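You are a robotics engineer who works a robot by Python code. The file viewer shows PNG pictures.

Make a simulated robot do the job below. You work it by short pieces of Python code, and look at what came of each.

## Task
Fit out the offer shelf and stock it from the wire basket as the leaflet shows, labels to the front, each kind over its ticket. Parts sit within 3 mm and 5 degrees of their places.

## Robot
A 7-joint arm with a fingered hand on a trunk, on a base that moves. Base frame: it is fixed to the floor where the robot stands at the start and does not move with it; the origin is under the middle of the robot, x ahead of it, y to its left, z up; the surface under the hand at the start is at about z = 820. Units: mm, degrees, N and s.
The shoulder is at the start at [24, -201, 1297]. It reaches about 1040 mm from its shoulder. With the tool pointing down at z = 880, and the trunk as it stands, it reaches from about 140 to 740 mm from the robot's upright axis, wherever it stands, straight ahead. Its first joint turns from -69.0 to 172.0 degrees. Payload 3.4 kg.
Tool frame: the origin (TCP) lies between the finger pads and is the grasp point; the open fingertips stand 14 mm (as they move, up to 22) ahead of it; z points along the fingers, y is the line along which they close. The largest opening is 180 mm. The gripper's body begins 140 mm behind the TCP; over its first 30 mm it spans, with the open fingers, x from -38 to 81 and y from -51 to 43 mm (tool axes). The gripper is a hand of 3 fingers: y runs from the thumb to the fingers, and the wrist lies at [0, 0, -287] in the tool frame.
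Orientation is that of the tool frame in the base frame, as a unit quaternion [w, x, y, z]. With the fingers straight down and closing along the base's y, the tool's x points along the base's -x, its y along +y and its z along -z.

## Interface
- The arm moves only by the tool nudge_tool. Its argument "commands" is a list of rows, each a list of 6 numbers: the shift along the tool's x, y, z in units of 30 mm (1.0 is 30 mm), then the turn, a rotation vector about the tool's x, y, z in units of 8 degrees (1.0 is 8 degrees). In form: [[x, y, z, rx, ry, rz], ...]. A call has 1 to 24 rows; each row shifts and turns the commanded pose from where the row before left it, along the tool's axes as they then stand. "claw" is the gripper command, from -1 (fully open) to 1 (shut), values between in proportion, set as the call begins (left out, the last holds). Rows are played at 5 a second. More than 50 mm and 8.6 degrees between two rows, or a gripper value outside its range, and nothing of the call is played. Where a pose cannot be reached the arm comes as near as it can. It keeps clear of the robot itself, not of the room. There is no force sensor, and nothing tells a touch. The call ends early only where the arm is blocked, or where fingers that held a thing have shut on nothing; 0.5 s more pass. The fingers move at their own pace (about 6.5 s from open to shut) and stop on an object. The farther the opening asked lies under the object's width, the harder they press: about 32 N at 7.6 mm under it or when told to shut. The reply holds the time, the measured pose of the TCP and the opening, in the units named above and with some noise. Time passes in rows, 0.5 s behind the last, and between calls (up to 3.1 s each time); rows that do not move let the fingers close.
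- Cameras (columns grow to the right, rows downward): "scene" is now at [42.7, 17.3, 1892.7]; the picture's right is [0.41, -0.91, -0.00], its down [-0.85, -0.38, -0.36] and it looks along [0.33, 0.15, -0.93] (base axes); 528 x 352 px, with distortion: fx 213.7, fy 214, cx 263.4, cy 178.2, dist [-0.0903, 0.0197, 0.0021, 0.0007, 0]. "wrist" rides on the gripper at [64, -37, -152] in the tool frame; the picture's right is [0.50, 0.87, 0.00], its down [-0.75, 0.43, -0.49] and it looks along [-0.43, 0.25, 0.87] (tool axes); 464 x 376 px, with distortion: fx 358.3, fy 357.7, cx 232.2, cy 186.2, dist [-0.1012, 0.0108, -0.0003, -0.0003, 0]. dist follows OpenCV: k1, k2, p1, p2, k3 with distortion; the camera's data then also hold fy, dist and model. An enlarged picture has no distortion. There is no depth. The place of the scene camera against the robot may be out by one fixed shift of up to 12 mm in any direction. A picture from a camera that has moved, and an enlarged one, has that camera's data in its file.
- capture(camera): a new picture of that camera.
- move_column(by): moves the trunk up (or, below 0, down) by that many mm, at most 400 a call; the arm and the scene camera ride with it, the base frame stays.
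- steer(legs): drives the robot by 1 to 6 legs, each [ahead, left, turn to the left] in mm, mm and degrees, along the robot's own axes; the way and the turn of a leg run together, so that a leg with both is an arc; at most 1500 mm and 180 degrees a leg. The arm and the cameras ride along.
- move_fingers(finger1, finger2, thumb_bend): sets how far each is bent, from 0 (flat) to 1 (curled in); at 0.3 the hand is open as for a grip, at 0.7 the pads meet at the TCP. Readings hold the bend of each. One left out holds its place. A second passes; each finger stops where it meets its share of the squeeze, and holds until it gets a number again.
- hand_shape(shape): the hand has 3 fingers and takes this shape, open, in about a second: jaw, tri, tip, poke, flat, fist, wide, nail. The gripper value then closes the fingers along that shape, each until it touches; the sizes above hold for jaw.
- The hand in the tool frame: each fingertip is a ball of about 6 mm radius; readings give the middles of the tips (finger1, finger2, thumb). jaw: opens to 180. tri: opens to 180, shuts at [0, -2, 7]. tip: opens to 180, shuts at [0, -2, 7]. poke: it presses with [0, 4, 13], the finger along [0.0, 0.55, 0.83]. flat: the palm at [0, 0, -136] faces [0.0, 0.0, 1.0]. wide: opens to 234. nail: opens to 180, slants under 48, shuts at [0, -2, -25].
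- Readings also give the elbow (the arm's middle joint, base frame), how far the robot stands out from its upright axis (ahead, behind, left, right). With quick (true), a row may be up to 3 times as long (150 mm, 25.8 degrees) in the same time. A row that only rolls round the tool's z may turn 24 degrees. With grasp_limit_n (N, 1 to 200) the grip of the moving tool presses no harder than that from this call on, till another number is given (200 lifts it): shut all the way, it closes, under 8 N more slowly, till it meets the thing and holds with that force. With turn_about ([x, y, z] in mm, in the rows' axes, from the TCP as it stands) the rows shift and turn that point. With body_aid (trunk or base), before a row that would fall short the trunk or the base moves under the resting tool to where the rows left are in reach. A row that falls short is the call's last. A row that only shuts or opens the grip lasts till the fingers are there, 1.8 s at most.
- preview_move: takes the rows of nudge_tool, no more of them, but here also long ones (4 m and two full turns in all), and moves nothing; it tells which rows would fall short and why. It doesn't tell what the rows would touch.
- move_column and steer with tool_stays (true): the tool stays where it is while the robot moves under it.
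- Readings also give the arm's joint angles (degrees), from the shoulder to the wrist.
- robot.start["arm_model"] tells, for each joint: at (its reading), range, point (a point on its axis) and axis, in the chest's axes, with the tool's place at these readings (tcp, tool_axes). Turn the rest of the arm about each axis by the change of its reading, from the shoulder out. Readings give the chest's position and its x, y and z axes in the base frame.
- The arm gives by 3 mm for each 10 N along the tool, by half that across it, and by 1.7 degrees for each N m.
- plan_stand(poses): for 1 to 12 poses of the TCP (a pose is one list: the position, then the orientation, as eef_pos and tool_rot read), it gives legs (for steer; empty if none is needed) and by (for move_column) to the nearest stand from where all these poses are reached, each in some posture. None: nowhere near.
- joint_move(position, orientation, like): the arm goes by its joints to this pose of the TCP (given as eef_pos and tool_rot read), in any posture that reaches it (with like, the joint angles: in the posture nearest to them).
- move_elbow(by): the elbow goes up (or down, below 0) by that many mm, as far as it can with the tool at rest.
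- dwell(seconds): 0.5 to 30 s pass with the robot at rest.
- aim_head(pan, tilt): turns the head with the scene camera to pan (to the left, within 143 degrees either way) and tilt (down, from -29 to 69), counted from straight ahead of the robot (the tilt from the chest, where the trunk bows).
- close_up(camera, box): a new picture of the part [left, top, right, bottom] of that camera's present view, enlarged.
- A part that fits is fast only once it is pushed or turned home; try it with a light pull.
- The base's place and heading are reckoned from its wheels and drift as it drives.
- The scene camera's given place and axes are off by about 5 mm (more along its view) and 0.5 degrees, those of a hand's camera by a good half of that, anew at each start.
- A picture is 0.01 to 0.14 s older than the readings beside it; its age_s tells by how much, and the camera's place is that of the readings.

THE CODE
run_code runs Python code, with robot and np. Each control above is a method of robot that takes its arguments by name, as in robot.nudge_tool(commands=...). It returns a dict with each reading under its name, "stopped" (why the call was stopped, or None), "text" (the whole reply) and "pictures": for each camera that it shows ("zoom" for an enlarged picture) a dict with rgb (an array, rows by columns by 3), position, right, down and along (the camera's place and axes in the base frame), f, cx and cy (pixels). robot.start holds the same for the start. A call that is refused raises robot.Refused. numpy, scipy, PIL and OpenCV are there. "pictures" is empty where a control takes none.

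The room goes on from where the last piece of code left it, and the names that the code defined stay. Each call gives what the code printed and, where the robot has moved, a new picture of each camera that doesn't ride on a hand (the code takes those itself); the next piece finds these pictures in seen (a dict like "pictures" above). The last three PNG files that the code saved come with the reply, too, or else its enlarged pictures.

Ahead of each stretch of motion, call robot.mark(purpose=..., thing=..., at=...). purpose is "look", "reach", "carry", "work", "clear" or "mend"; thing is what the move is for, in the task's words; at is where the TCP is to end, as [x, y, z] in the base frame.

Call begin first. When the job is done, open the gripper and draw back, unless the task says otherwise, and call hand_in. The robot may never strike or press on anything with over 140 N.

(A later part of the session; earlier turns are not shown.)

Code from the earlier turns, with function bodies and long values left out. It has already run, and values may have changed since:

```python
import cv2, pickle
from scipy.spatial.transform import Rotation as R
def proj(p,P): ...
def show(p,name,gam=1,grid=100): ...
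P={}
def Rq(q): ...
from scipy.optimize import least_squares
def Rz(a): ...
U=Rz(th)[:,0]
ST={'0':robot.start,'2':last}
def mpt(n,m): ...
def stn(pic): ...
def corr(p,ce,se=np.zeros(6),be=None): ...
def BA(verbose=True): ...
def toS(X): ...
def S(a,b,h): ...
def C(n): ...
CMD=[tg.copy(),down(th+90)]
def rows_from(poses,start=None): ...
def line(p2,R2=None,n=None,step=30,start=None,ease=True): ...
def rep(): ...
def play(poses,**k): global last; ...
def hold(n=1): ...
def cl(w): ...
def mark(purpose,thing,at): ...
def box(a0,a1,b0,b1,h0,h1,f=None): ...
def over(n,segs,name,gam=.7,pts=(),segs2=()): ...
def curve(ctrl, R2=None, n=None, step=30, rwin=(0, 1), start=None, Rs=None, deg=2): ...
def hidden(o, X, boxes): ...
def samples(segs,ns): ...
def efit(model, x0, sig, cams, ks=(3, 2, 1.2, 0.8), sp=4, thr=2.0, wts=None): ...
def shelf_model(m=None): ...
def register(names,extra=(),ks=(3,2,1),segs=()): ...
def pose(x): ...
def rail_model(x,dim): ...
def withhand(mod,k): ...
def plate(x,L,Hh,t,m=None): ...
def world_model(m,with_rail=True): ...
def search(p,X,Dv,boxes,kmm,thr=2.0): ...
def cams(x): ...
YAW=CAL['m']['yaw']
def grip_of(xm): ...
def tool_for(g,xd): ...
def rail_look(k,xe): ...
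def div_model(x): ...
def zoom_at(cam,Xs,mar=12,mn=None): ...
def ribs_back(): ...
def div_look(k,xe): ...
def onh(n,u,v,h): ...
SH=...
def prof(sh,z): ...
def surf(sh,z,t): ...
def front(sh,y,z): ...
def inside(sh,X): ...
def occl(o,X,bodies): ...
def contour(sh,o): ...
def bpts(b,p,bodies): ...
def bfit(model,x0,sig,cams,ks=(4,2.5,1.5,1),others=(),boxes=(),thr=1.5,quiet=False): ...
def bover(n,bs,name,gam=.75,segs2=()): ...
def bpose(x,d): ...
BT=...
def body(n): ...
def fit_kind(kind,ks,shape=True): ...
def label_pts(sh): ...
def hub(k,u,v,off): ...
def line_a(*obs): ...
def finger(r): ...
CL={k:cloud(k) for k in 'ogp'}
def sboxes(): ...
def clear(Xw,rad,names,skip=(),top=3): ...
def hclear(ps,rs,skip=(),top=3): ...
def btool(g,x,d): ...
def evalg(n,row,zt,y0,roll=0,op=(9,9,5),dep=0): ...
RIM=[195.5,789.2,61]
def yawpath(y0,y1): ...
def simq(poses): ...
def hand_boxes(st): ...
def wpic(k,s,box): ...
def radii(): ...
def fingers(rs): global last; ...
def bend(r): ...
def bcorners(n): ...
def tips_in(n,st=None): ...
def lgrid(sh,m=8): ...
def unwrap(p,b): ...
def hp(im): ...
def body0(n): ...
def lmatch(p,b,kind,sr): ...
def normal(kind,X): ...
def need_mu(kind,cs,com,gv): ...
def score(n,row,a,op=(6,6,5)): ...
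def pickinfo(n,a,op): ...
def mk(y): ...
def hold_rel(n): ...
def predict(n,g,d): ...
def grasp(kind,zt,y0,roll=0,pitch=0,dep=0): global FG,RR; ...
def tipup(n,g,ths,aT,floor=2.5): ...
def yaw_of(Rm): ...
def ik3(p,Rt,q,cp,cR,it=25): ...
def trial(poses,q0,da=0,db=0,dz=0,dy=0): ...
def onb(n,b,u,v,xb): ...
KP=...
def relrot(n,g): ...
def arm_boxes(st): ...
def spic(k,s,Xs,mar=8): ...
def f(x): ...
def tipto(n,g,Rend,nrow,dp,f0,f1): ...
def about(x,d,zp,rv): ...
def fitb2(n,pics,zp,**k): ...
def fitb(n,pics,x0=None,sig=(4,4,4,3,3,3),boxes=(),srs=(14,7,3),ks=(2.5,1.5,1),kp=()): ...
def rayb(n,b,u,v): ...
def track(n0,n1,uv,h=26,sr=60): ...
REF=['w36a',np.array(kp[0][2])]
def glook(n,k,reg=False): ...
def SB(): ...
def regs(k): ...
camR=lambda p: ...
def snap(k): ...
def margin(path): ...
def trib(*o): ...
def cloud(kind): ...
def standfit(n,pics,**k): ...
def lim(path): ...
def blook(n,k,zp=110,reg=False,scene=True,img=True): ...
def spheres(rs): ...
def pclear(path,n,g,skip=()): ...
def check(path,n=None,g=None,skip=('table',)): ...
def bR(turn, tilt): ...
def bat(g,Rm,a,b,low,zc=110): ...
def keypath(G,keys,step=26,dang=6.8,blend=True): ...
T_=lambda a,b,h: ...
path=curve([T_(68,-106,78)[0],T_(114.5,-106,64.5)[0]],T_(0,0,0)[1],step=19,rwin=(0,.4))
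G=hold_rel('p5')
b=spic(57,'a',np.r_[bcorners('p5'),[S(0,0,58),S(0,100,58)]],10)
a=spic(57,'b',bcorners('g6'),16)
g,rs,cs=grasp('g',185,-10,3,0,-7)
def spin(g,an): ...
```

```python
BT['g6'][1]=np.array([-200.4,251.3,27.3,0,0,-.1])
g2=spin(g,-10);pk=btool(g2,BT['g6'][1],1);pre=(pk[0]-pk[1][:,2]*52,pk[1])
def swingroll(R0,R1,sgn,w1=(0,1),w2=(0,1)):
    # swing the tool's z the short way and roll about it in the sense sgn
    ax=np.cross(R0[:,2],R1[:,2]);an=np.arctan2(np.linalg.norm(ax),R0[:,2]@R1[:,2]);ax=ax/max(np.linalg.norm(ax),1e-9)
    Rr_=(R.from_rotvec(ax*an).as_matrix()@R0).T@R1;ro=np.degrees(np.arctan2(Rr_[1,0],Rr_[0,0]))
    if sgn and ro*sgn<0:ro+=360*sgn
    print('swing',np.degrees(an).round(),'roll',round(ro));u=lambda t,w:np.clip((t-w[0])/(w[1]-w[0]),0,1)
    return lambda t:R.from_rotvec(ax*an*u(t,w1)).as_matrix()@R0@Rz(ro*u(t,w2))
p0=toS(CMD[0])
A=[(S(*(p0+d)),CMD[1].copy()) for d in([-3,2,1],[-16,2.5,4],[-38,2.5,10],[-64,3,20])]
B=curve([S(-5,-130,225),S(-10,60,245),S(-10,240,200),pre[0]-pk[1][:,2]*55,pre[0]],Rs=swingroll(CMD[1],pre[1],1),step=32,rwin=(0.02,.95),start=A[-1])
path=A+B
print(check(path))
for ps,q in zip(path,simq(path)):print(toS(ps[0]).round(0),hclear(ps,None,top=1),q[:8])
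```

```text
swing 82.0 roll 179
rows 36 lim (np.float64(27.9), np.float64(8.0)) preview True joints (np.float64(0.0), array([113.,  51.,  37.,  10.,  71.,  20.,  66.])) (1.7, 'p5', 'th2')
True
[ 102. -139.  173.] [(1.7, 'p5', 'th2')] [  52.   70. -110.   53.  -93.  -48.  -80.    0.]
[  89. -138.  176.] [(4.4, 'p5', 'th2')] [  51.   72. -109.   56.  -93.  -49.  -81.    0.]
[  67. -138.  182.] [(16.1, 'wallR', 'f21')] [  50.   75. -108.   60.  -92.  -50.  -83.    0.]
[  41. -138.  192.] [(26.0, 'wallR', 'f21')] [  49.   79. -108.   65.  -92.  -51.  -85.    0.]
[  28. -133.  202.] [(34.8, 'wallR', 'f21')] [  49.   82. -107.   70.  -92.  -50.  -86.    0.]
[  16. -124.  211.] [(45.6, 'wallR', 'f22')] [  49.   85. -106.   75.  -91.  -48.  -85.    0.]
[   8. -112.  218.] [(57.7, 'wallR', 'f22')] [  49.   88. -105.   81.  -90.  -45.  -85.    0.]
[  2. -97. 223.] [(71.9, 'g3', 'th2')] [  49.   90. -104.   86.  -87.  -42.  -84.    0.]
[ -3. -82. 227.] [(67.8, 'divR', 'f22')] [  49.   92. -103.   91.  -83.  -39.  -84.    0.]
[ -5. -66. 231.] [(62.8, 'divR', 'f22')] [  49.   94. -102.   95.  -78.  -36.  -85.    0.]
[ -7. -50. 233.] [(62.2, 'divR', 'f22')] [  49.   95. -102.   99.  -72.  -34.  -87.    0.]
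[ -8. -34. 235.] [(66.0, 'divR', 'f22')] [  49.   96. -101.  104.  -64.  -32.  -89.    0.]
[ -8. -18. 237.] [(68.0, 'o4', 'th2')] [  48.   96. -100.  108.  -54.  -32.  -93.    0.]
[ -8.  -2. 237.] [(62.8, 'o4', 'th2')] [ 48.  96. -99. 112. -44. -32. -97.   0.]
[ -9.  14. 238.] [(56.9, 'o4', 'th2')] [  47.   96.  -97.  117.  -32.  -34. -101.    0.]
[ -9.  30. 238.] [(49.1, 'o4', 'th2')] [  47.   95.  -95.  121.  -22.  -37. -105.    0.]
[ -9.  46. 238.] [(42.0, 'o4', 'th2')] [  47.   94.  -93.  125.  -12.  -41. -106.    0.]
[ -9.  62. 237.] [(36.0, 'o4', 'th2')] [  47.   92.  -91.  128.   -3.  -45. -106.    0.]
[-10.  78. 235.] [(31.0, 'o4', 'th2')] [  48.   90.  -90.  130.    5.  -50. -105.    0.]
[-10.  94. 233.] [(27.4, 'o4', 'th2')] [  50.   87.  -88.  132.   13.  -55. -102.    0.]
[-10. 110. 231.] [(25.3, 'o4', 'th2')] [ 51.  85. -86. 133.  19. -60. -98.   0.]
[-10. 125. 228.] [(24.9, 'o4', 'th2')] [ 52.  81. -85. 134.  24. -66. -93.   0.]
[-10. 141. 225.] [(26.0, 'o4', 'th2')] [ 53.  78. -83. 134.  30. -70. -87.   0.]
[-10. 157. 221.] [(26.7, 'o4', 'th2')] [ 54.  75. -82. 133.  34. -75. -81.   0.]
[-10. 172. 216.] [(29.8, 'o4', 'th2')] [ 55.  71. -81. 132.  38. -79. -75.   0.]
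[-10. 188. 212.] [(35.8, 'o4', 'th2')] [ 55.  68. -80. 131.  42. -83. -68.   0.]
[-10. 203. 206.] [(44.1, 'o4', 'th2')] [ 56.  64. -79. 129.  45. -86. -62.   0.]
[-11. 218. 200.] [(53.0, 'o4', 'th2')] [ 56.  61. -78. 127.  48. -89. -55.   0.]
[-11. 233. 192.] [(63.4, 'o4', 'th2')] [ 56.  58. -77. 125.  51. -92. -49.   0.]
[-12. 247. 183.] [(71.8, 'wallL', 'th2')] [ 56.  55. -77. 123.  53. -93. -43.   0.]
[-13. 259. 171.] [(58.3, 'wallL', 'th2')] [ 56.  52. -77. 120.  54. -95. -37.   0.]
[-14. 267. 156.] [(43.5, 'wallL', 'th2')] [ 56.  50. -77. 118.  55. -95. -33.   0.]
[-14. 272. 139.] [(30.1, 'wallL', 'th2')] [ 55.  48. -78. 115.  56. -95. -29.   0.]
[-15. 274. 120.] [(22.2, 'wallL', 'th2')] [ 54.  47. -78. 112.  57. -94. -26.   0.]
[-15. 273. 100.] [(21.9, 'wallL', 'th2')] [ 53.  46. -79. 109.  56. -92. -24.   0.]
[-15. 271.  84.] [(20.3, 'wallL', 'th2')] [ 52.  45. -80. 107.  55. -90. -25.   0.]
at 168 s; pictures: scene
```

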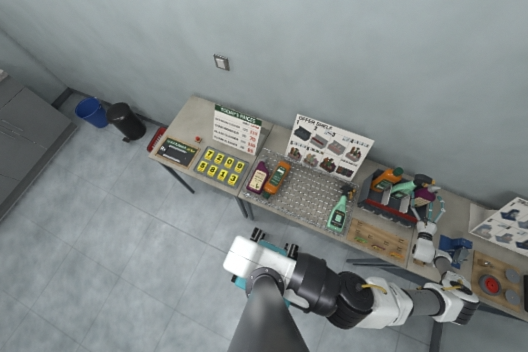

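```python
B=curve([S(-15,-130,225),S(-30,60,240),S(-25,245,195),pre[0]-pk[1][:,2]*55,pre[0]],Rs=swingroll(CMD[1],pre[1],1),step=34,rwin=(0.0,.97),start=A[-1],n=31)
path=A+B
if check(path):
    mark('reach','green glass cleaner',pk[0])
    if play(path[:-24]):play(path[-24:],claw=cl(66))
    print(radii())
    snap(58);a=wpic(58,'a',[0,0,463,375]);b=spic(58,'a',bcorners('g6'),10)
    x=fitb('g6',[a,b],sig=(3,3,.5,.5,.5,2));bover(a,[body('g6')],'a.png',segs2=[(S(-200,RIM[0],RIM[2]),S(70,RIM[0],RIM[2]))]);bover(b,[body('g6')],'b.png')
    print([hclear(p,None,top=2) for p in line(*pk,n=4)])
```

```text
swing 82.0 roll 179
rows 35 lim (np.float64(27.9), np.float64(8.1)) preview True joints (np.float64(0.0), array([111.,  49.,  37.,   8.,  71.,  20.,  69.])) (1.7, 'p5', 'th2')
t 170.8 stopped None pos [ 657.2 -315.4 1053. ] S [-20.81 -54.11 231.75] err [-0.56  0.45  1.18] rot err [0.27 0.13 0.34] w 98.9 bend [0.56, 0.57, 0.32] tips [[33.2, 19.0, 7.8], [-30.9, 18.9, 7.8], [-0.1, -90.2, 7.9]] q [52.6, 97.1, -105.5, 101.4, -72.4, -32.8, -84.6]
t 176.9 stopped None pos [631.   8. 904.] S [-15.65 270.31  82.75] err [-0.21 -0.79 -0.92] rot err [-0.01 -0.05  0.21] w 66.2 bend [0.55, 0.55, 0.55] tips [[34.4, 20.6, 7.4], [-34.3, 19.5, 7.3], [0.1, -39.4, 7.5]] q [57.6, 46.5, -87.1, 108.7, 57.4, -87.1, -22.0]
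[40.1  39.46 39.4 ]
  g6 ['w58a', 's58a'] lab [0, 84] edge [74, 209] inl 0.86 x [-200.28  251.52   26.13   -0.17    0.24   -0.57] sd [0.26 0.28 0.79 0.31 0.25 0.1 ] []
[[(22.3, 'g6', 'f12'), (25.4, 'rimR', 'th2')], [(10.6, 'g6', 'f12'), (17.2, 'rimR', 'th2')], [(3.0, 'g6', 'f12'), (8.4, 'rimR', 'th2')], [(1.4, 'g6', 'f12'), (2.9, 'rimR', 'th1')]]
at 177 s; pictures: scene, a.png, b.png
```

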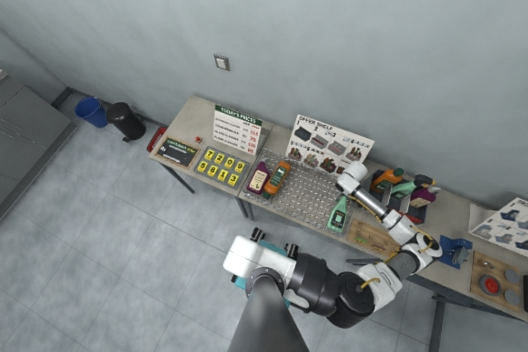

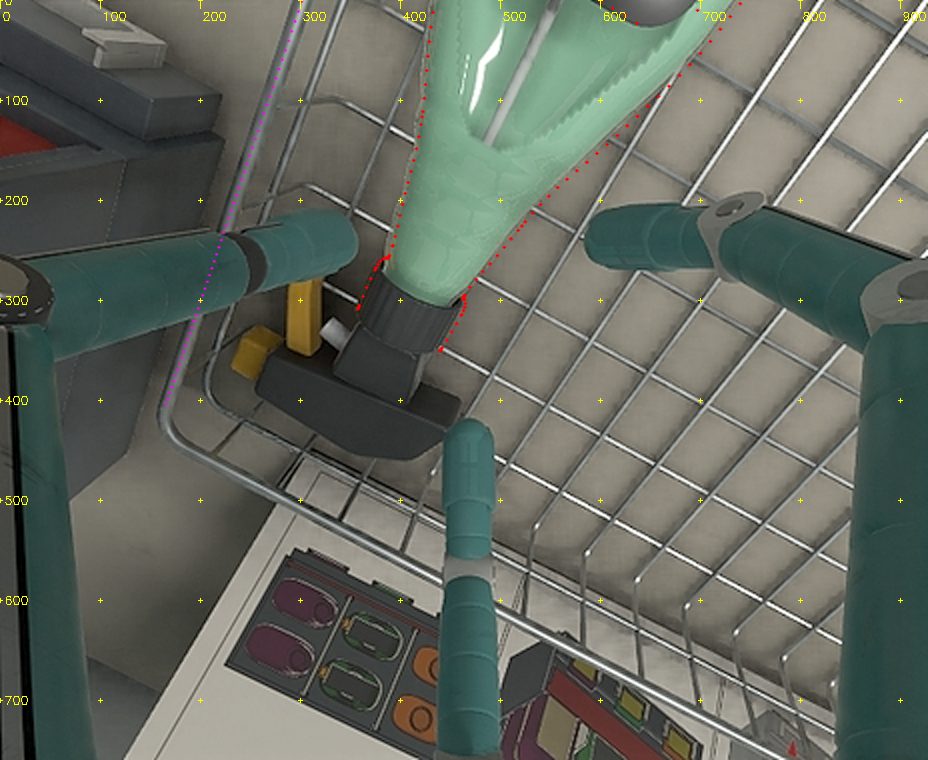

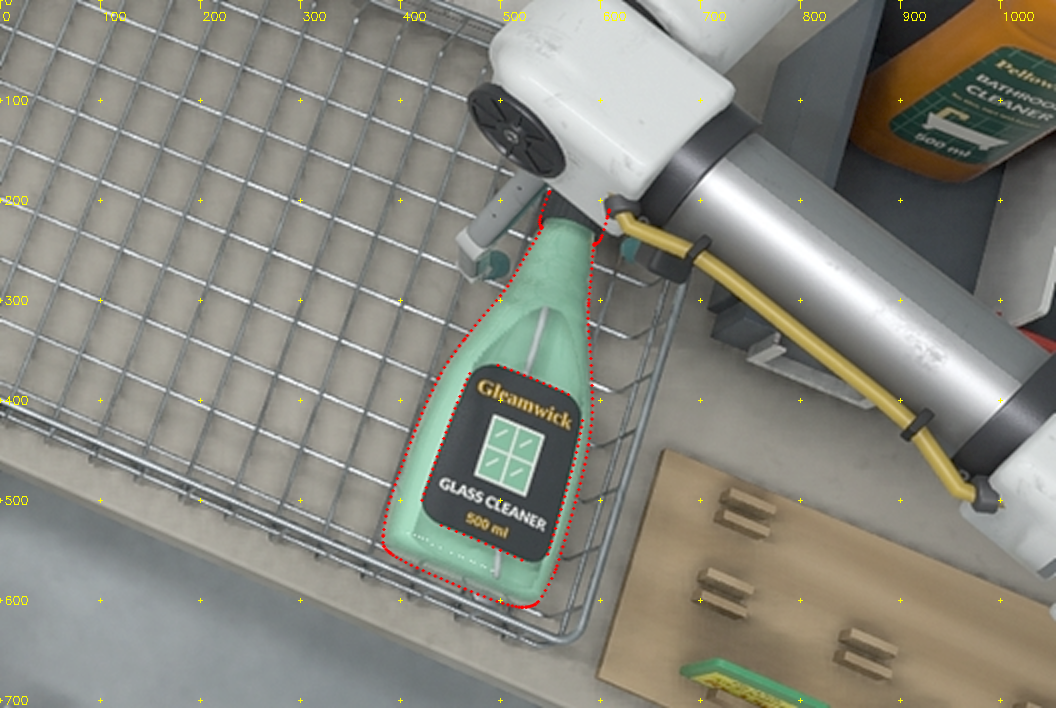

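```python
BT['g6'][1]=np.array([-200.3,251.5,27,0,0,-.35]);pk=btool(g2,BT['g6'][1],1)
play(line(*pk,n=4))
fingers(rs-[5,5,11])
snap(59);a=wpic(59,'a',[0,0,463,375]);b=spic(59,'a',bcorners('g6'),10)
x=fitb('g6',[a,b],sig=(3,3,.5,2,1,2));BT['g6'][1]=x;tips_in('g6');bover(a,[body('g6')],'a.png');bover(b,[body('g6')],'b.png')
```

```text
t 178.2 stopped None pos [631.5  -0.5 854.2] S [-15.97 261.8   32.95] err [-0.77  0.29  0.79] rot err [-0.01 -0.05  0.46] w 66.2 bend [0.55, 0.55, 0.55] tips [[34.4, 20.6, 7.4], [-34.3, 19.5, 7.3], [0.1, -39.4, 7.5]] q [53.8, 44.9, -88.6, 102.6, 53.9, -81.8, -23.9]
t 179.3 stopped None pos [631.3   0.7 854.3] S [-16.06 263.01  33.05] err [-0.97  1.49  0.89] rot err [-0.01 -0.07  0.23] w 30.2 bend [0.63, 0.64, 0.63] tips [[19.7, 13.8, 7.2], [-15.8, 12.8, 7.9], [0.0, -26.4, 9.3]] q [53.9, 44.9, -88.7, 102.7, 53.7, -81.9, -23.7]
   radii [24.05 20.33 26.4 ] asked [25.  19.5 20.5]
  g6 ['w59a', 's59a'] lab [0, 84] edge [44, 191] inl 0.85 x [-201.31  248.2    26.59    0.83    0.35    1.21] sd [0.19 0.23 0.49 0.38 0.24 0.1 ] []
tips in bottle [[2.6, 24.6, 166.9], [2.5, 20.9, 202.2], [-3.2, -16.6, 183.5]] dist [4.87 4.96 0.6 ]
at 179 s; pictures: scene, a.png, b.png
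```

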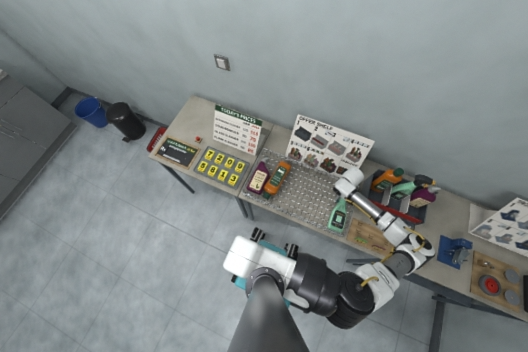

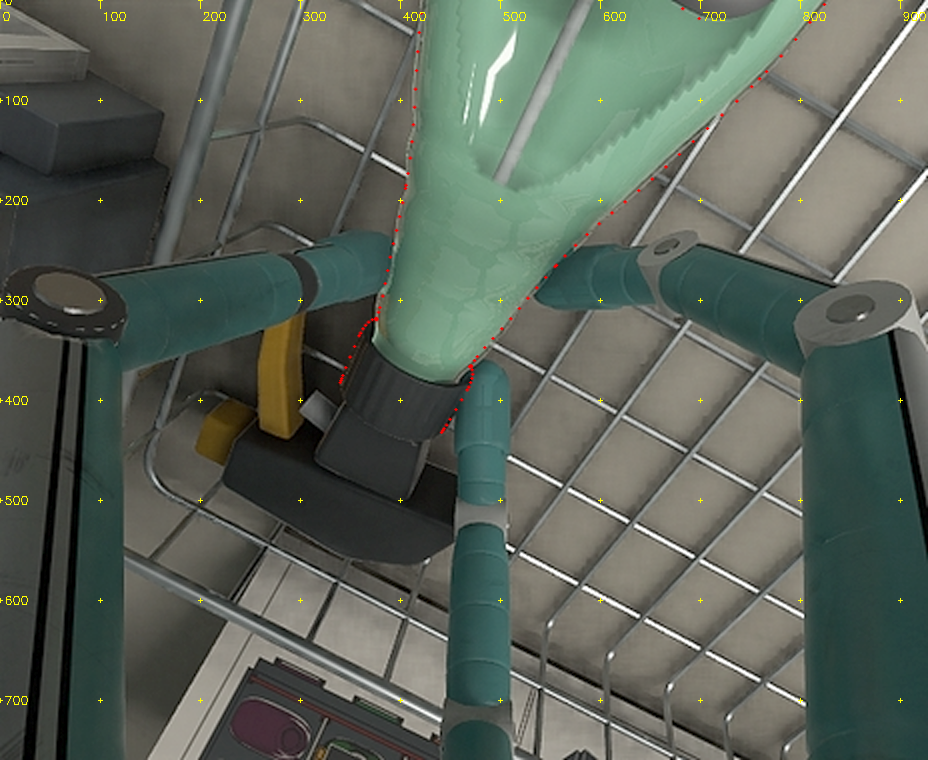

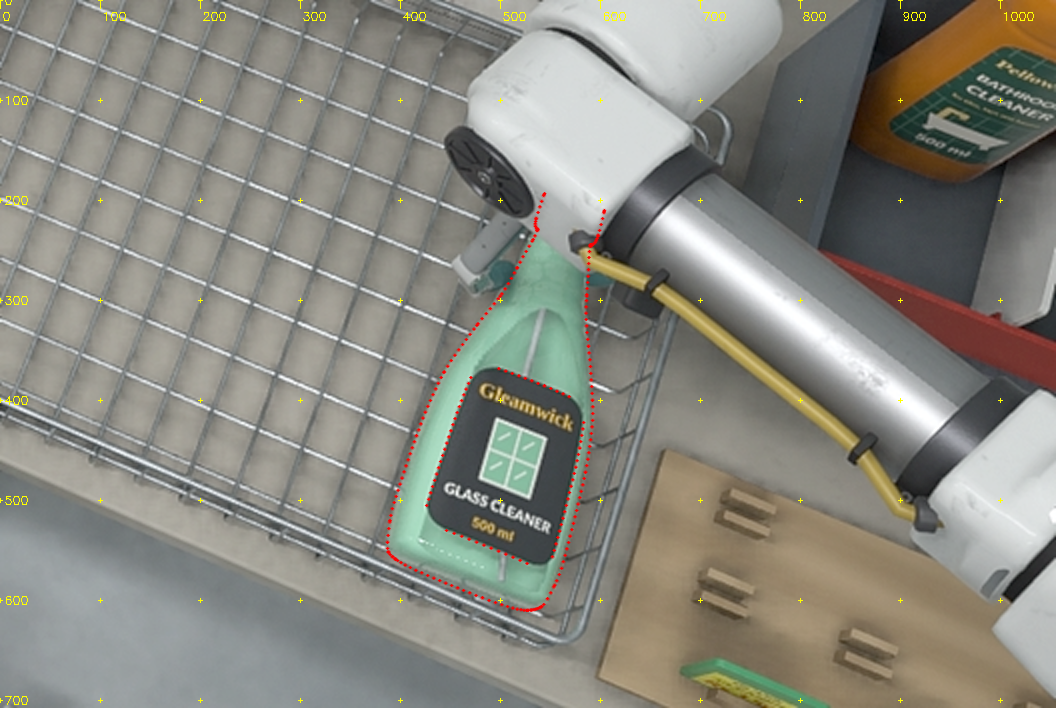

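```python
KIND='g';ZC=185
def bat(g,Rm,a,b,low):
    p=S(a,b,0)-Rm@[0,0,ZC];p[2]=S(0,0,low)[2]-(CL[KIND]@Rm.T)[:,2].min();return p+Rm@g[0],Rm@g[1]
def here(n):
    sh,Rm,p=body(n);c=toS(p+Rm[:,2]*ZC);z=Rm[:,2]@Rz(YAW);y=Rm[:,1]@Rz(YAW)
    return (np.degrees(np.arctan2(-y[0],y[1])),np.degrees(np.arctan2(z[2],-Rm[2,0])),c[0],c[1],toS(CL[n[0]]@Rm.T+p)[:,2].min())
BT['g6'][1][2:5]=[27,.3,0];G=hold_rel('g6');print(here('g6'))
path=keypath(G,[here('g6'),(6,22,-12,278,2),(11,46,-6,304,2)],step=22,dang=6.8)
print(simq(path))
if check(path,'g6',G):
    mark('carry','green glass cleaner',btool(G,[47.8,0,70,0,0,0],0)[0])
    play(path);predict('g6',G,0);blook('g6',60,zp=190);relrot('g6',G)
```

```text
(np.float64(1.2128625201157124), np.float64(0.0031751553376376997), np.float64(-16.355168989433977), np.float64(252.11785600306095), np.float64(1.2621890707529246))
[[  53.   47.  -89.  107.   48.  -80.  -21.    0.  400. -234. 1258.]
 [  52.   50.  -90.  114.   41.  -79.  -16.    0.  387. -249. 1262.]
 [  50.   53.  -91.  120.   31.  -78.  -12.    0.  373. -263. 1263.]
 [  48.   55.  -92.  124.   20.  -77.   -8.    0.  358. -275. 1263.]
 [  45.   57.  -92.  127.    8.  -75.   -4.    0.  343. -284. 1261.]
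 [  42.   58.  -93.  128.   -2.  -73.   -1.    0.  330. -291. 1258.]
 [  40.   59.  -93.  128.  -10.  -72.    2.    0.  321. -295. 1255.]]
rows 7 lim (np.float64(23.7), np.float64(8.0)) preview True joints (np.float64(0.0), array([106.,  70.,  54.,  16., 116.,  35., 151.])) ((8.2, 'rimB'), (20.4, 'rimR', 'th2'))
t 181.2 stopped None pos [630.9  50.4 975.4] S [-11.65 312.52 154.15] err [-1.16 -0.21  0.41] rot err [-0.02 -0.18 -0.12] w 29.6 bend [0.63, 0.65, 0.62] tips [[20.3, 8.9, 7.2], [-14.1, 10.6, 6.6], [-0.6, -30.7, 10.2]] q [40.8, 58.5, -94.2, 128.8, -9.8, -73.4, 2.2]
  predicted [-132.15  279.48   16.17   -4.22   43.86   10.45]
  g6 ['w60a', 's60a'] lab [0, 0] edge [41, 33] inl 0.59 x [-113.33  281.25    0.69   -3.97   35.9    11.06] sd [2.02 0.57 1.41 0.88 0.74 2.59] []
  g6 ['w60a', 's60a'] lab [0, 0] edge [38, 22] inl 0.68 x [-116.39  278.8     3.09   -4.47   37.07   11.65] sd [2.16 0.86 1.43 0.93 0.76 2.65] []
tips in bottle [[2.3, 18.8, 166.3], [5.6, 17.1, 200.6], [-0.6, -22.6, 183.6]] dist [1.21 2.64 5.72]
  turned in hand (bottle axes x back,y left,z up) [-1.2  -6.73  0.62] TCP in bottle [ -3.21   9.24 186.98] lowest -9.0
at 181 s; pictures: scene, a.png, b.png
```

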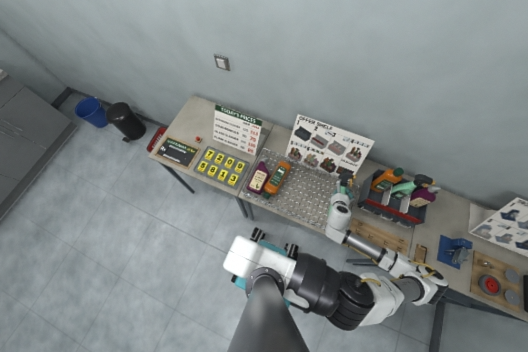

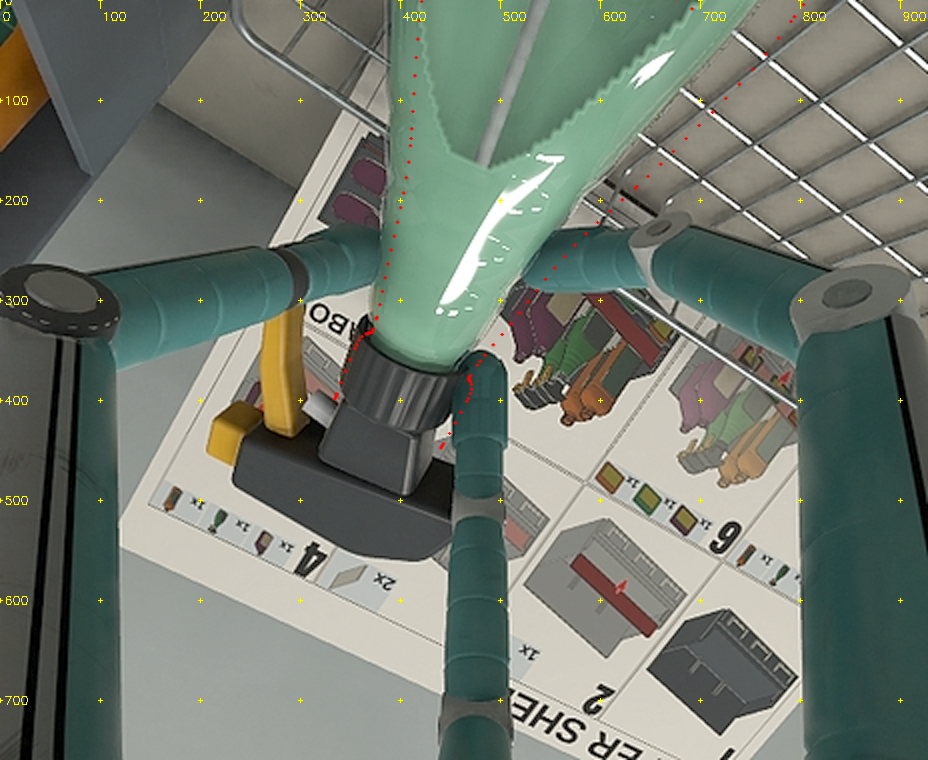

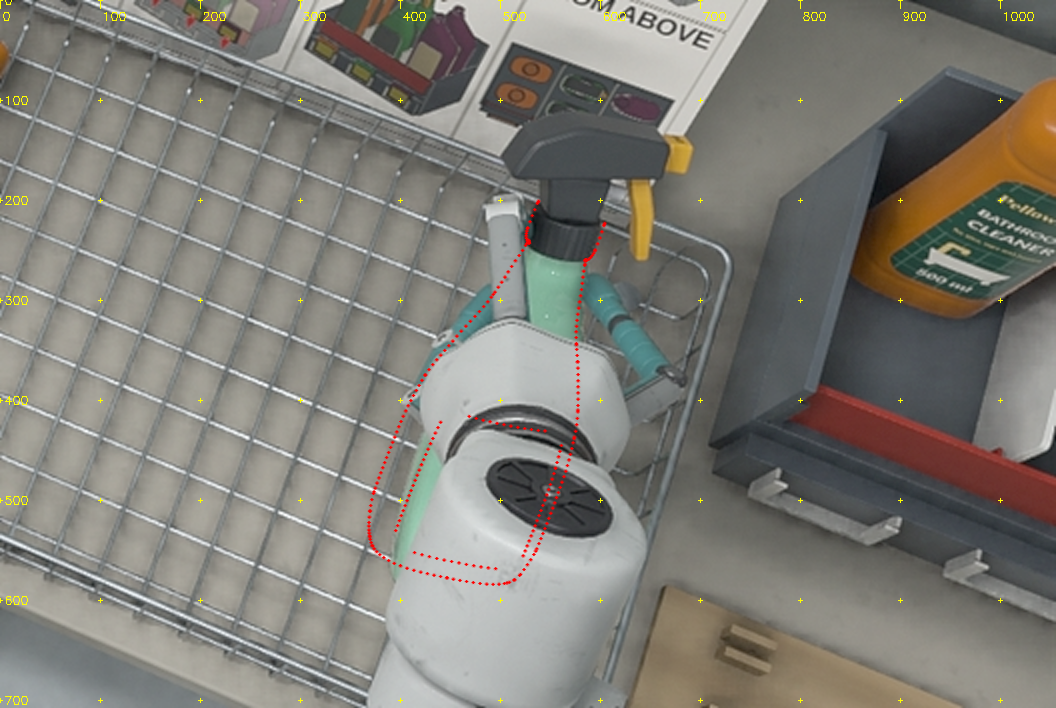

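```python
predict('g6',G,0);print(REF[1].tolist())
uv=track(REF[0],'w60a',REF[1]);print(uv.tolist())
fitb2('g6',['w60a','s60a'],190,kp=[('w60a',KP[:5],uv),('w60a',KP[5:],[[487,170]])]);tips_in('g6');relrot('g6',G);bover('w60a',[body('g6')],'a.png');bover('s60a',[body('g6')],'b.png')
im=P[REF[0]]['rgb'].copy()
for u,v in REF[1]:cv2.circle(im,(int(u),int(v)),4,(255,0,255),1)
show({'rgb':im},'c.png')
```

```text
predicted [-132.15  279.48   16.17   -4.22   43.86   10.45]
[[287, 436], [384, 484], [182, 455], [148, 418], [250, 412]]
  tracked [[10, -32], [28, 9], [51, 22], [57, 27], [38, 24]] [0.43, 0.67, 0.85, 0.68, 0.72]
[[297, 404], [412, 493], [233, 477], [205, 445], [288, 436]]
  g6 ['w60a', 's60a'] lab [0, 0] edge [35, 20] inl 0.77 x [-107.66  280.17   -2.59   -3.89   38.97   12.47] sd [1.62 0.59 1.23 0.37 0.52 0.91] [np.float64(43.4), np.float64(0.7)]
  g6 ['w60a', 's60a'] lab [0, 0] edge [37, 16] inl 0.77 x [-110.32  279.07   -0.36   -4.2    39.8    12.19] sd [1.66 0.66 1.31 0.39 0.54 0.88] [np.float64(43.9), np.float64(1.5)]
tips in bottle [[-12.0, 20.8, 165.0], [-10.3, 19.3, 199.3], [-16.2, -20.4, 182.3]] dist [3.95 6.74 9.22]
  turned in hand (bottle axes x back,y left,z up) [-0.93 -4.05  1.35] TCP in bottle [-18.59  11.48 185.37] lowest -13.3
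at 181 s; pictures: a.png, b.png, c.png
```

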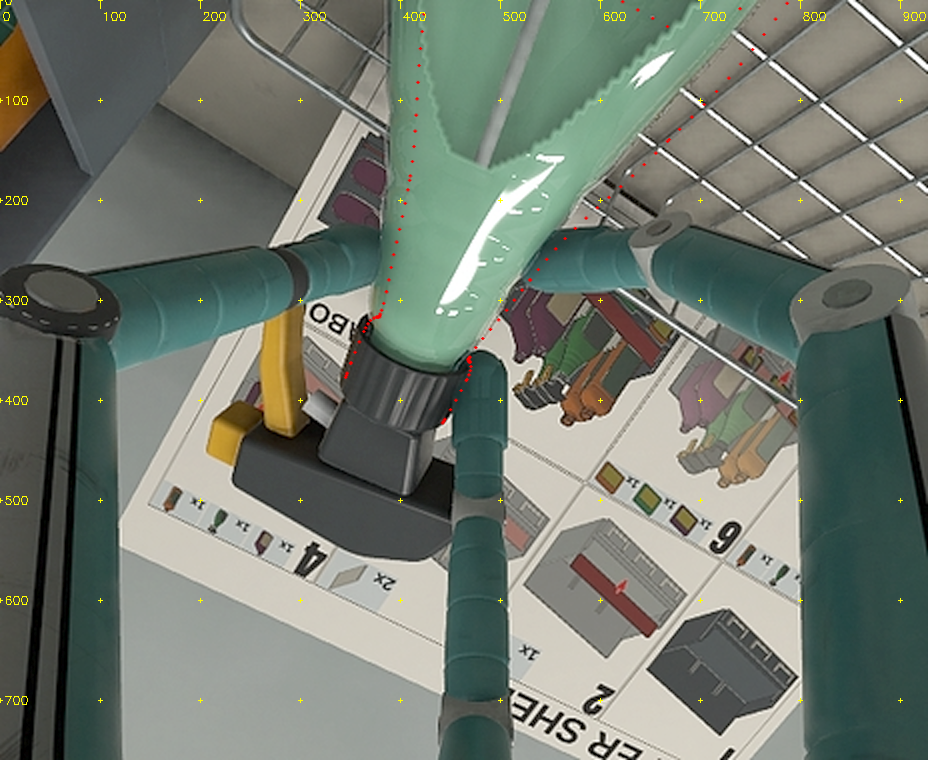

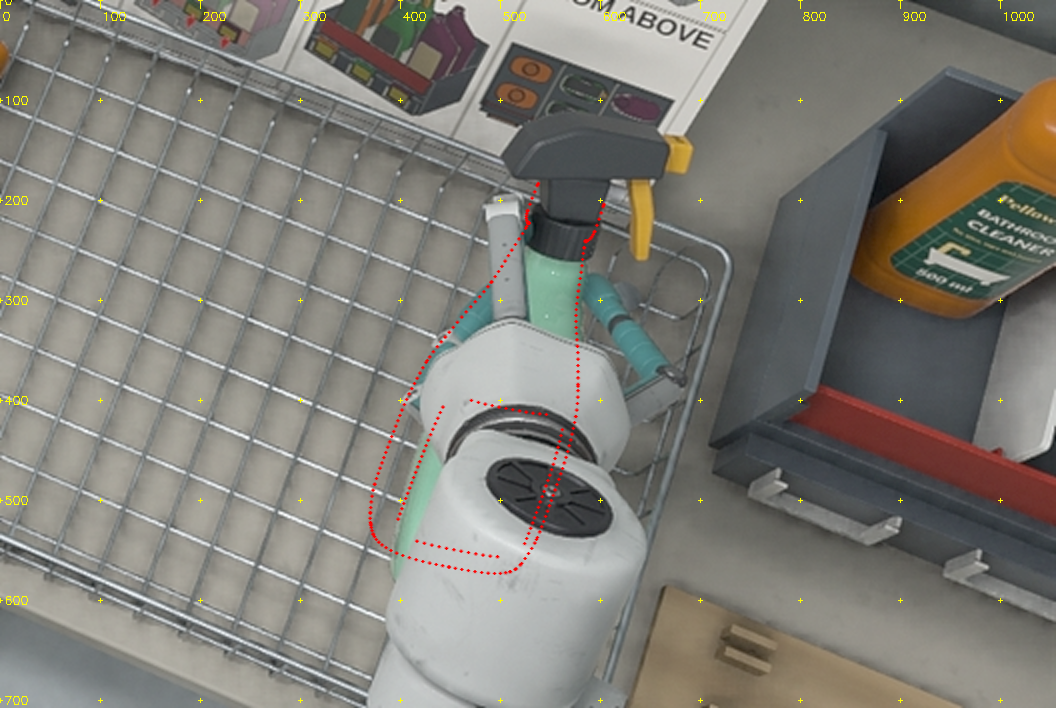

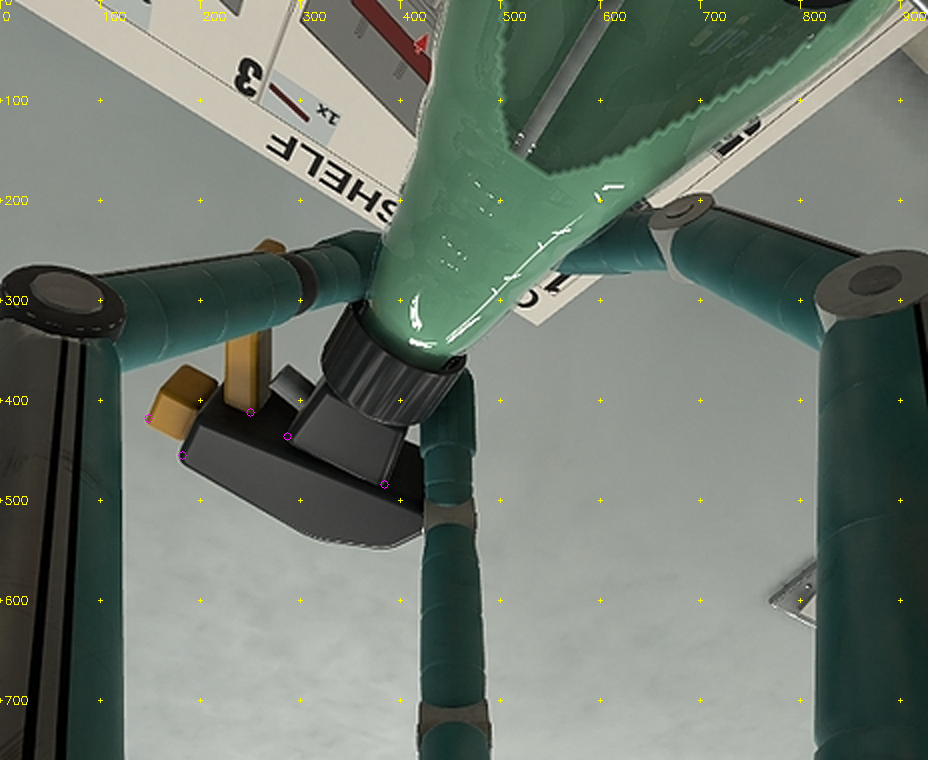

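```python
def gfit(n,pics,uv,x0=None):
    d=BT[n][0];x0=np.array(BT[n][1] if x0 is None else x0);c=C(pics[0])
    mk_=lambda y:about(x0,d,195,y[3:])+np.r_[y[:3],0,0,0]
    def f(y):
        Rm,t=bpose(mk_(y),d);return np.r_[((proj(c,KP[:5]@Rm.T+t)-uv)/2).ravel(),y/[4,4,4,4,4,6]]
    x=mk_(least_squares(f,np.zeros(6),loss='soft_l1').x)
    for ks in((4,2.5,1.5),(2.5,1.5,1)):x=fitb(n,pics,x0=x,sig=(12,12,12,4,4,5),kp=[(pics[0],KP[:5],uv)],boxes=SB(),ks=ks)
    BT[n][1]=x;tips_in(n);relrot(n,G);bover(pics[0],[body(n)],'a.png');bover(pics[-1],[body(n)],'b.png')
predict('g6',G,0);REF=('w60a',np.array([[320,460],[411,493],[233,477],[207,448],[290,436]]))
gfit('g6',['w60a','s60a'],REF[1])
```

```text
predicted [-132.15  279.48   16.17   -4.22   43.86   10.45]
  g6 ['w60a', 's60a'] lab [0, 0] edge [49, 15] inl 0.84 x [-155.86  275.65   51.1    -8.15   56.13    3.76] sd [1.09 0.46 0.96 0.45 0.3  0.9 ] [np.float64(3.2)]
  g6 ['w60a', 's60a'] lab [0, 0] edge [61, 13] inl 0.89 x [-161.01  276.79   56.42   -8.14   57.58    3.29] sd [0.79 0.41 0.81 0.46 0.27 0.9 ] [np.float64(2.7)]
tips in bottle [[9.1, 19.6, 164.9], [0.1, 18.2, 198.1], [5.4, -21.8, 181.6]] dist [1.66 4.02 5.33]
  turned in hand (bottle axes x back,y left,z up) [ 0.12 14.18 -6.94] TCP in bottle [ -2.19   9.37 182.54] lowest 37.5
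at 181 s; pictures: a.png, b.png
```

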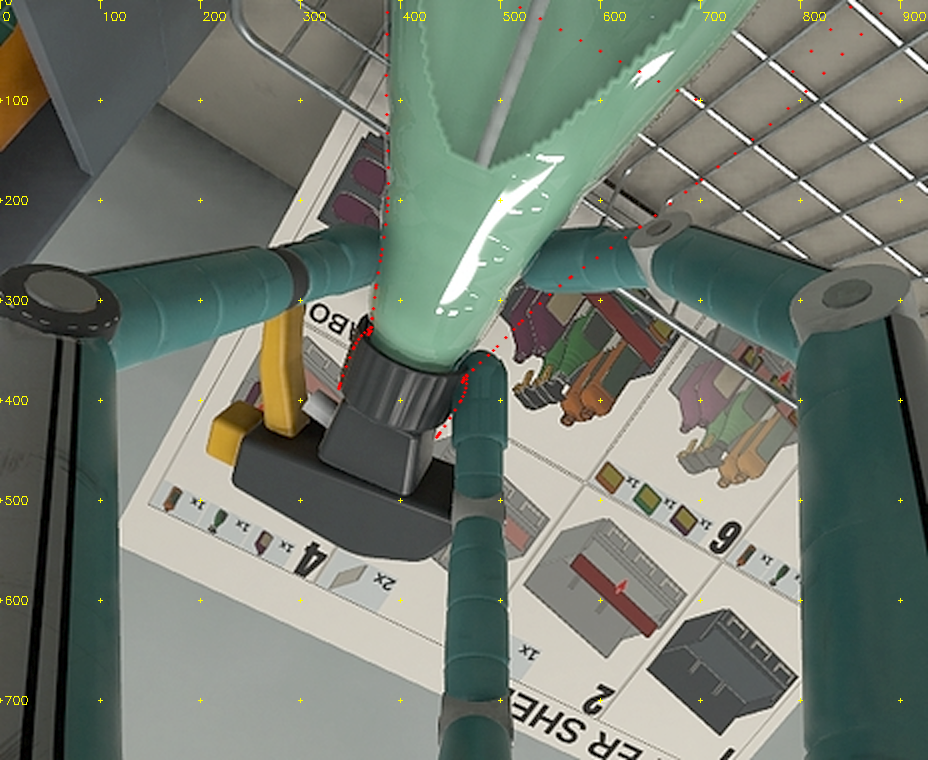

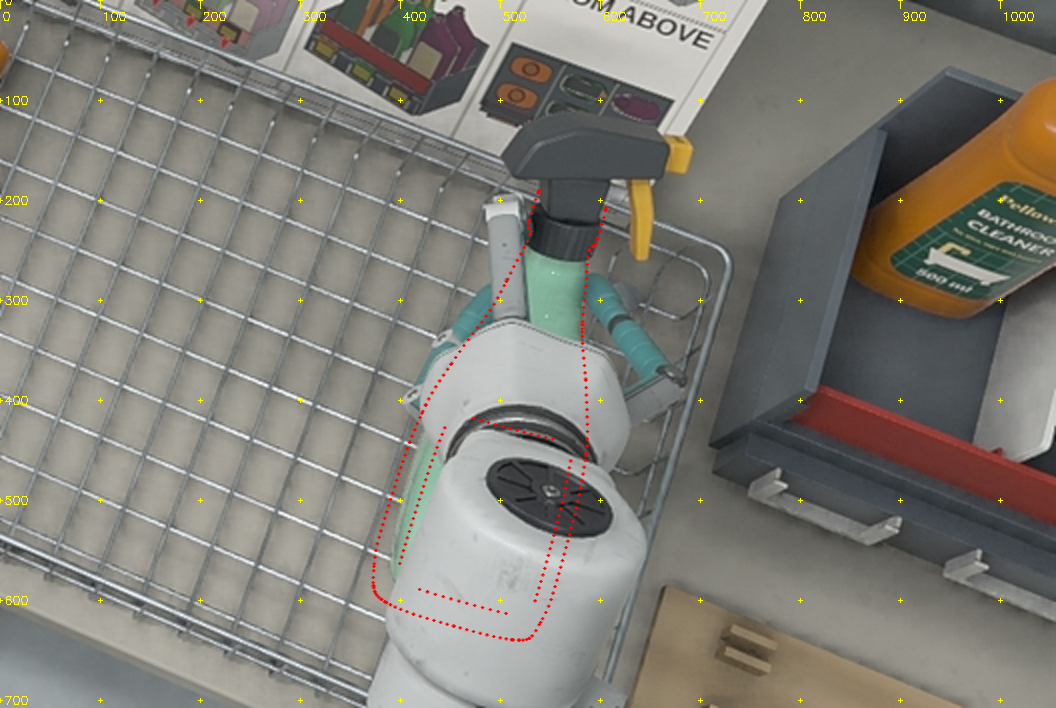

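```python
from scipy.spatial import cKDTree
def sil(b,c):
    z,t,X,D,ok=bpts(b,c,[b]);m=(X-c['position'])@c['along']>30;X=X[m];D=D[m];l=(X-b[2])@b[1]
    k=~((l[:,0]<-8)&(l[:,2]<b[0]['lab'][2]+1)&(np.abs(l[:,1])<b[0]['lab'][0]+1));return l[k],D[k]@b[1]
def mfit(n,kps,sils,low=None,x0=None,zp=195,sig=(4,4,4,5,5,6)):
    d=BT[n][0];x0=np.array(BT[n][1] if x0 is None else x0);y=np.zeros(6);cs={k:C(k) for k in set([a[0] for a in kps]+[a[0] for a in sils])}
    mk_=lambda y:about(x0,d,zp,y[3:])+np.r_[y[:3],0,0,0]
    for it in range(6):
        b=(SH[n[0]],*bpose(mk_(y),d));M=[]
        for nm,uv in sils:
            l,D=sil(b,cs[nm]);q=proj(cs[nm],l@b[1].T+b[2]);j=cKDTree(q).query(uv)[1];t=proj(cs[nm],(l+D)[j]@b[1].T+b[2])-q[j];t/=np.linalg.norm(t,axis=1)[:,None];M.append((cs[nm],l[j],np.array(uv),t[:,::-1]*[1,-1]))
        def f(y):
            Rm,t=bpose(mk_(y),d)
            return np.concatenate([((proj(cs[nm],np.array(X)@Rm.T+t)-uv)/3).ravel() for nm,X,uv in kps]+[((proj(c,l@Rm.T+t)-uv)*nn).sum(1)/2 for c,l,uv,nn in M]+[y/sig]+([[toS(CL[n[0]][::5]@Rm.T+t)[:,2].min()-low]] if low is not None else []))
        s_=least_squares(f,y,loss='soft_l1');y=s_.x
    print('res',s_.fun.round(1));BT[n][1]=mk_(y);print(BT[n][1]);tips_in(n);relrot(n,G)
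predict('g6',G,0)
mfit('g6',[('w60a',KP[:5],REF[1])],[('w60a',[(389,20),(388,150),(378,270),(745,5),(651,110),(545,240)]),('s60a',[(394,540),(407,470),(580,300)])],low=1.5)
bover('w60a',[body('g6')],'a.png');bover('s60a',[body('g6')],'b.png')
```

```text
predicted [-132.15  279.48   16.17   -4.22   43.86   10.45]
res [-0.5 -3.7  0.3  0.3  0.1  0.5  0.1  0.8  1.2 -0.8  0.6 -0.7  0.9  1.8  3.8 -0.8 -0.6 -2.5  3.4  0.1 -0.9 -1.1 -0.9  0.1  0.6 -2.8]
[-129.32  261.43   12.98   -7.     44.09   15.6 ]
tips in bottle [[1.5, 23.7, 171.3], [0.4, 20.2, 205.6], [-5.7, -18.2, 185.8]] dist [4.75 3.85 2.87]
  turned in hand (bottle axes x back,y left,z up) [-4.35  0.46  3.67] TCP in bottle [ -7.05  13.58 190.58] lowest -1.4
at 181 s; pictures: a.png, b.png
```

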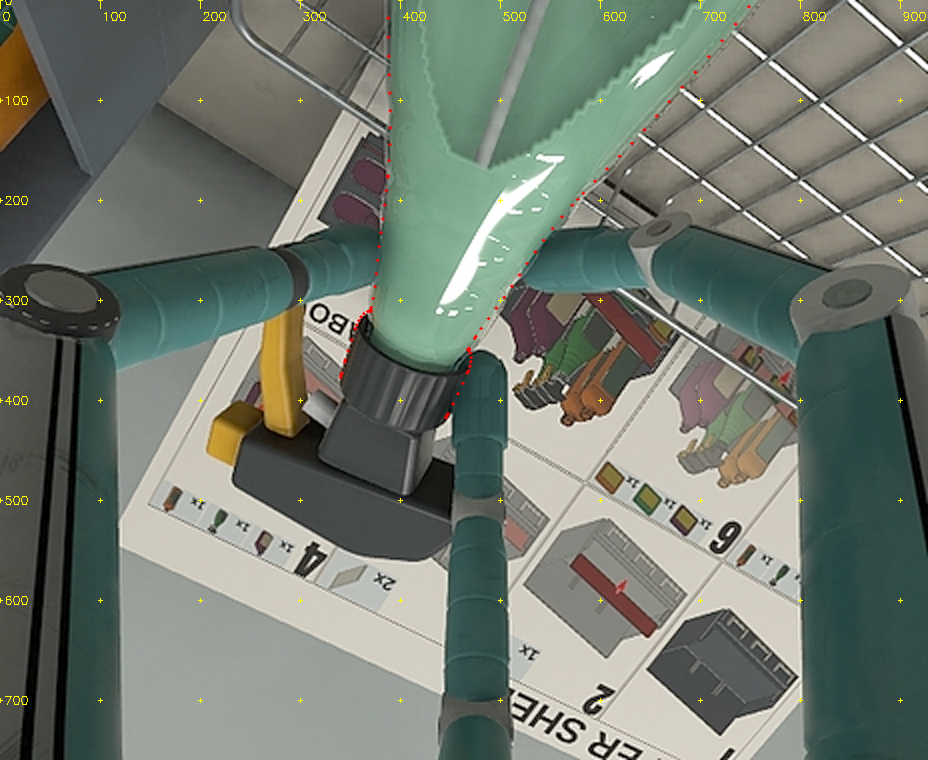

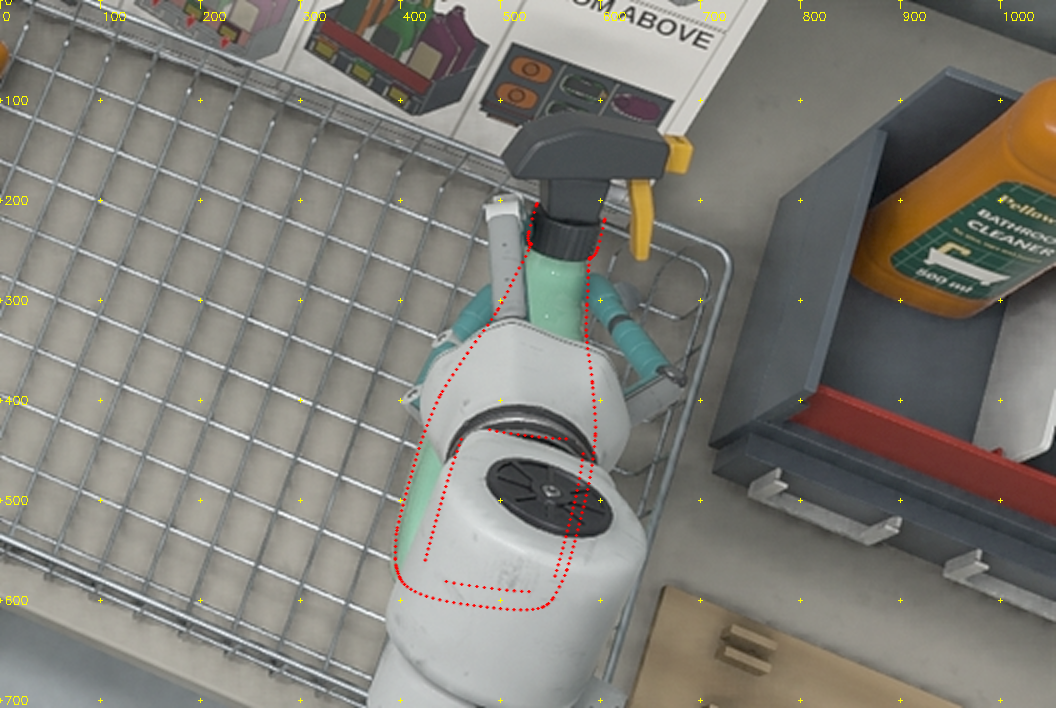

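```python
G1=hold_rel('g6');G=((G[0]+2*G1[0])/3,R.from_matrix([G[1],G1[1]]).mean().as_matrix());predict('g6',G,0);h0=here('g6');print(h0)
path=keypath(G,[h0,(12,68,-2,304,.5),(10,87,0,302,2.5),(10,90,0,298,28)],step=16,dang=6.8)
print(simq(path))
if check(path,'g6',G):
    play(path);predict('g6',G,0);snap(61);a=wpic(61,'a',[0,0,463,375]);b=spic(61,'a',bcorners('g6'),14);bover(a,[body('g6')],'a.png');bover(b,[body('g6')],'b.png');print(track(REF[0],a,REF[1]).tolist())
```

```text
predicted [-131.09  269.68   13.81   -5.61   43.98   13.03]
(np.float64(13.831145309401593), np.float64(45.76129894051716), np.float64(-5.929905208370631), np.float64(301.1799337692548), np.float64(-0.44041725332215265))
[[  38.   60.  -94.  128.  -17.  -71.    6.    0.  314. -298. 1252.]
 [  35.   60.  -94.  126.  -27.  -70.   11.    0.  303. -300. 1246.]
 [  32.   59.  -93.  123.  -37.  -70.   18.    0.  294. -299. 1237.]
 [  29.   58.  -93.  119.  -48.  -71.   26.    0.  287. -295. 1225.]
 [  27.   56.  -92.  113.  -58.  -74.   33.    0.  283. -287. 1211.]
 [  25.   54.  -91.  107.  -66.  -76.   40.    0.  280. -276. 1196.]
 [  24.   54.  -91.  107.  -69.  -77.   41.    0.  279. -277. 1197.]
 [  24.   55.  -90.  108.  -69.  -77.   40.    0.  277. -281. 1201.]]
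rows 8 lim (np.float64(13.5), np.float64(7.8)) preview True joints (np.float64(0.0), array([ 90.,  77.,  53.,  16.,  95.,  38., 131.])) ((36.5, 'rimR'), (52.7, 'rimF', 'cam'))
t 183.3 stopped None pos [ 634.    47.9 1038. ] S [ -8.81 309.73 216.75] err [-0.48  0.83 -0.41] rot err [0.35 0.3  0.27] w 27.5 bend [0.63, 0.69, 0.62] tips [[21.6, 6.3, 5.9], [-7.5, 8.5, 5.5], [-0.6, -30.7, 10.2]] q [28.0, 54.7, -94.9, 109.2, -67.2, -79.4, 40.6]
  predicted [  0. 298.  28.   0.  -0.  10.]
  tracked [[-2, -23], [-3, -13], [-2, -25], [1, -26], [1, -26]] [0.87, 0.67, 0.93, 0.81, 0.7]
[[318, 437], [408, 480], [231, 452], [208, 422], [291, 410]]
at 183 s; pictures: scene, a.png, b.png
```

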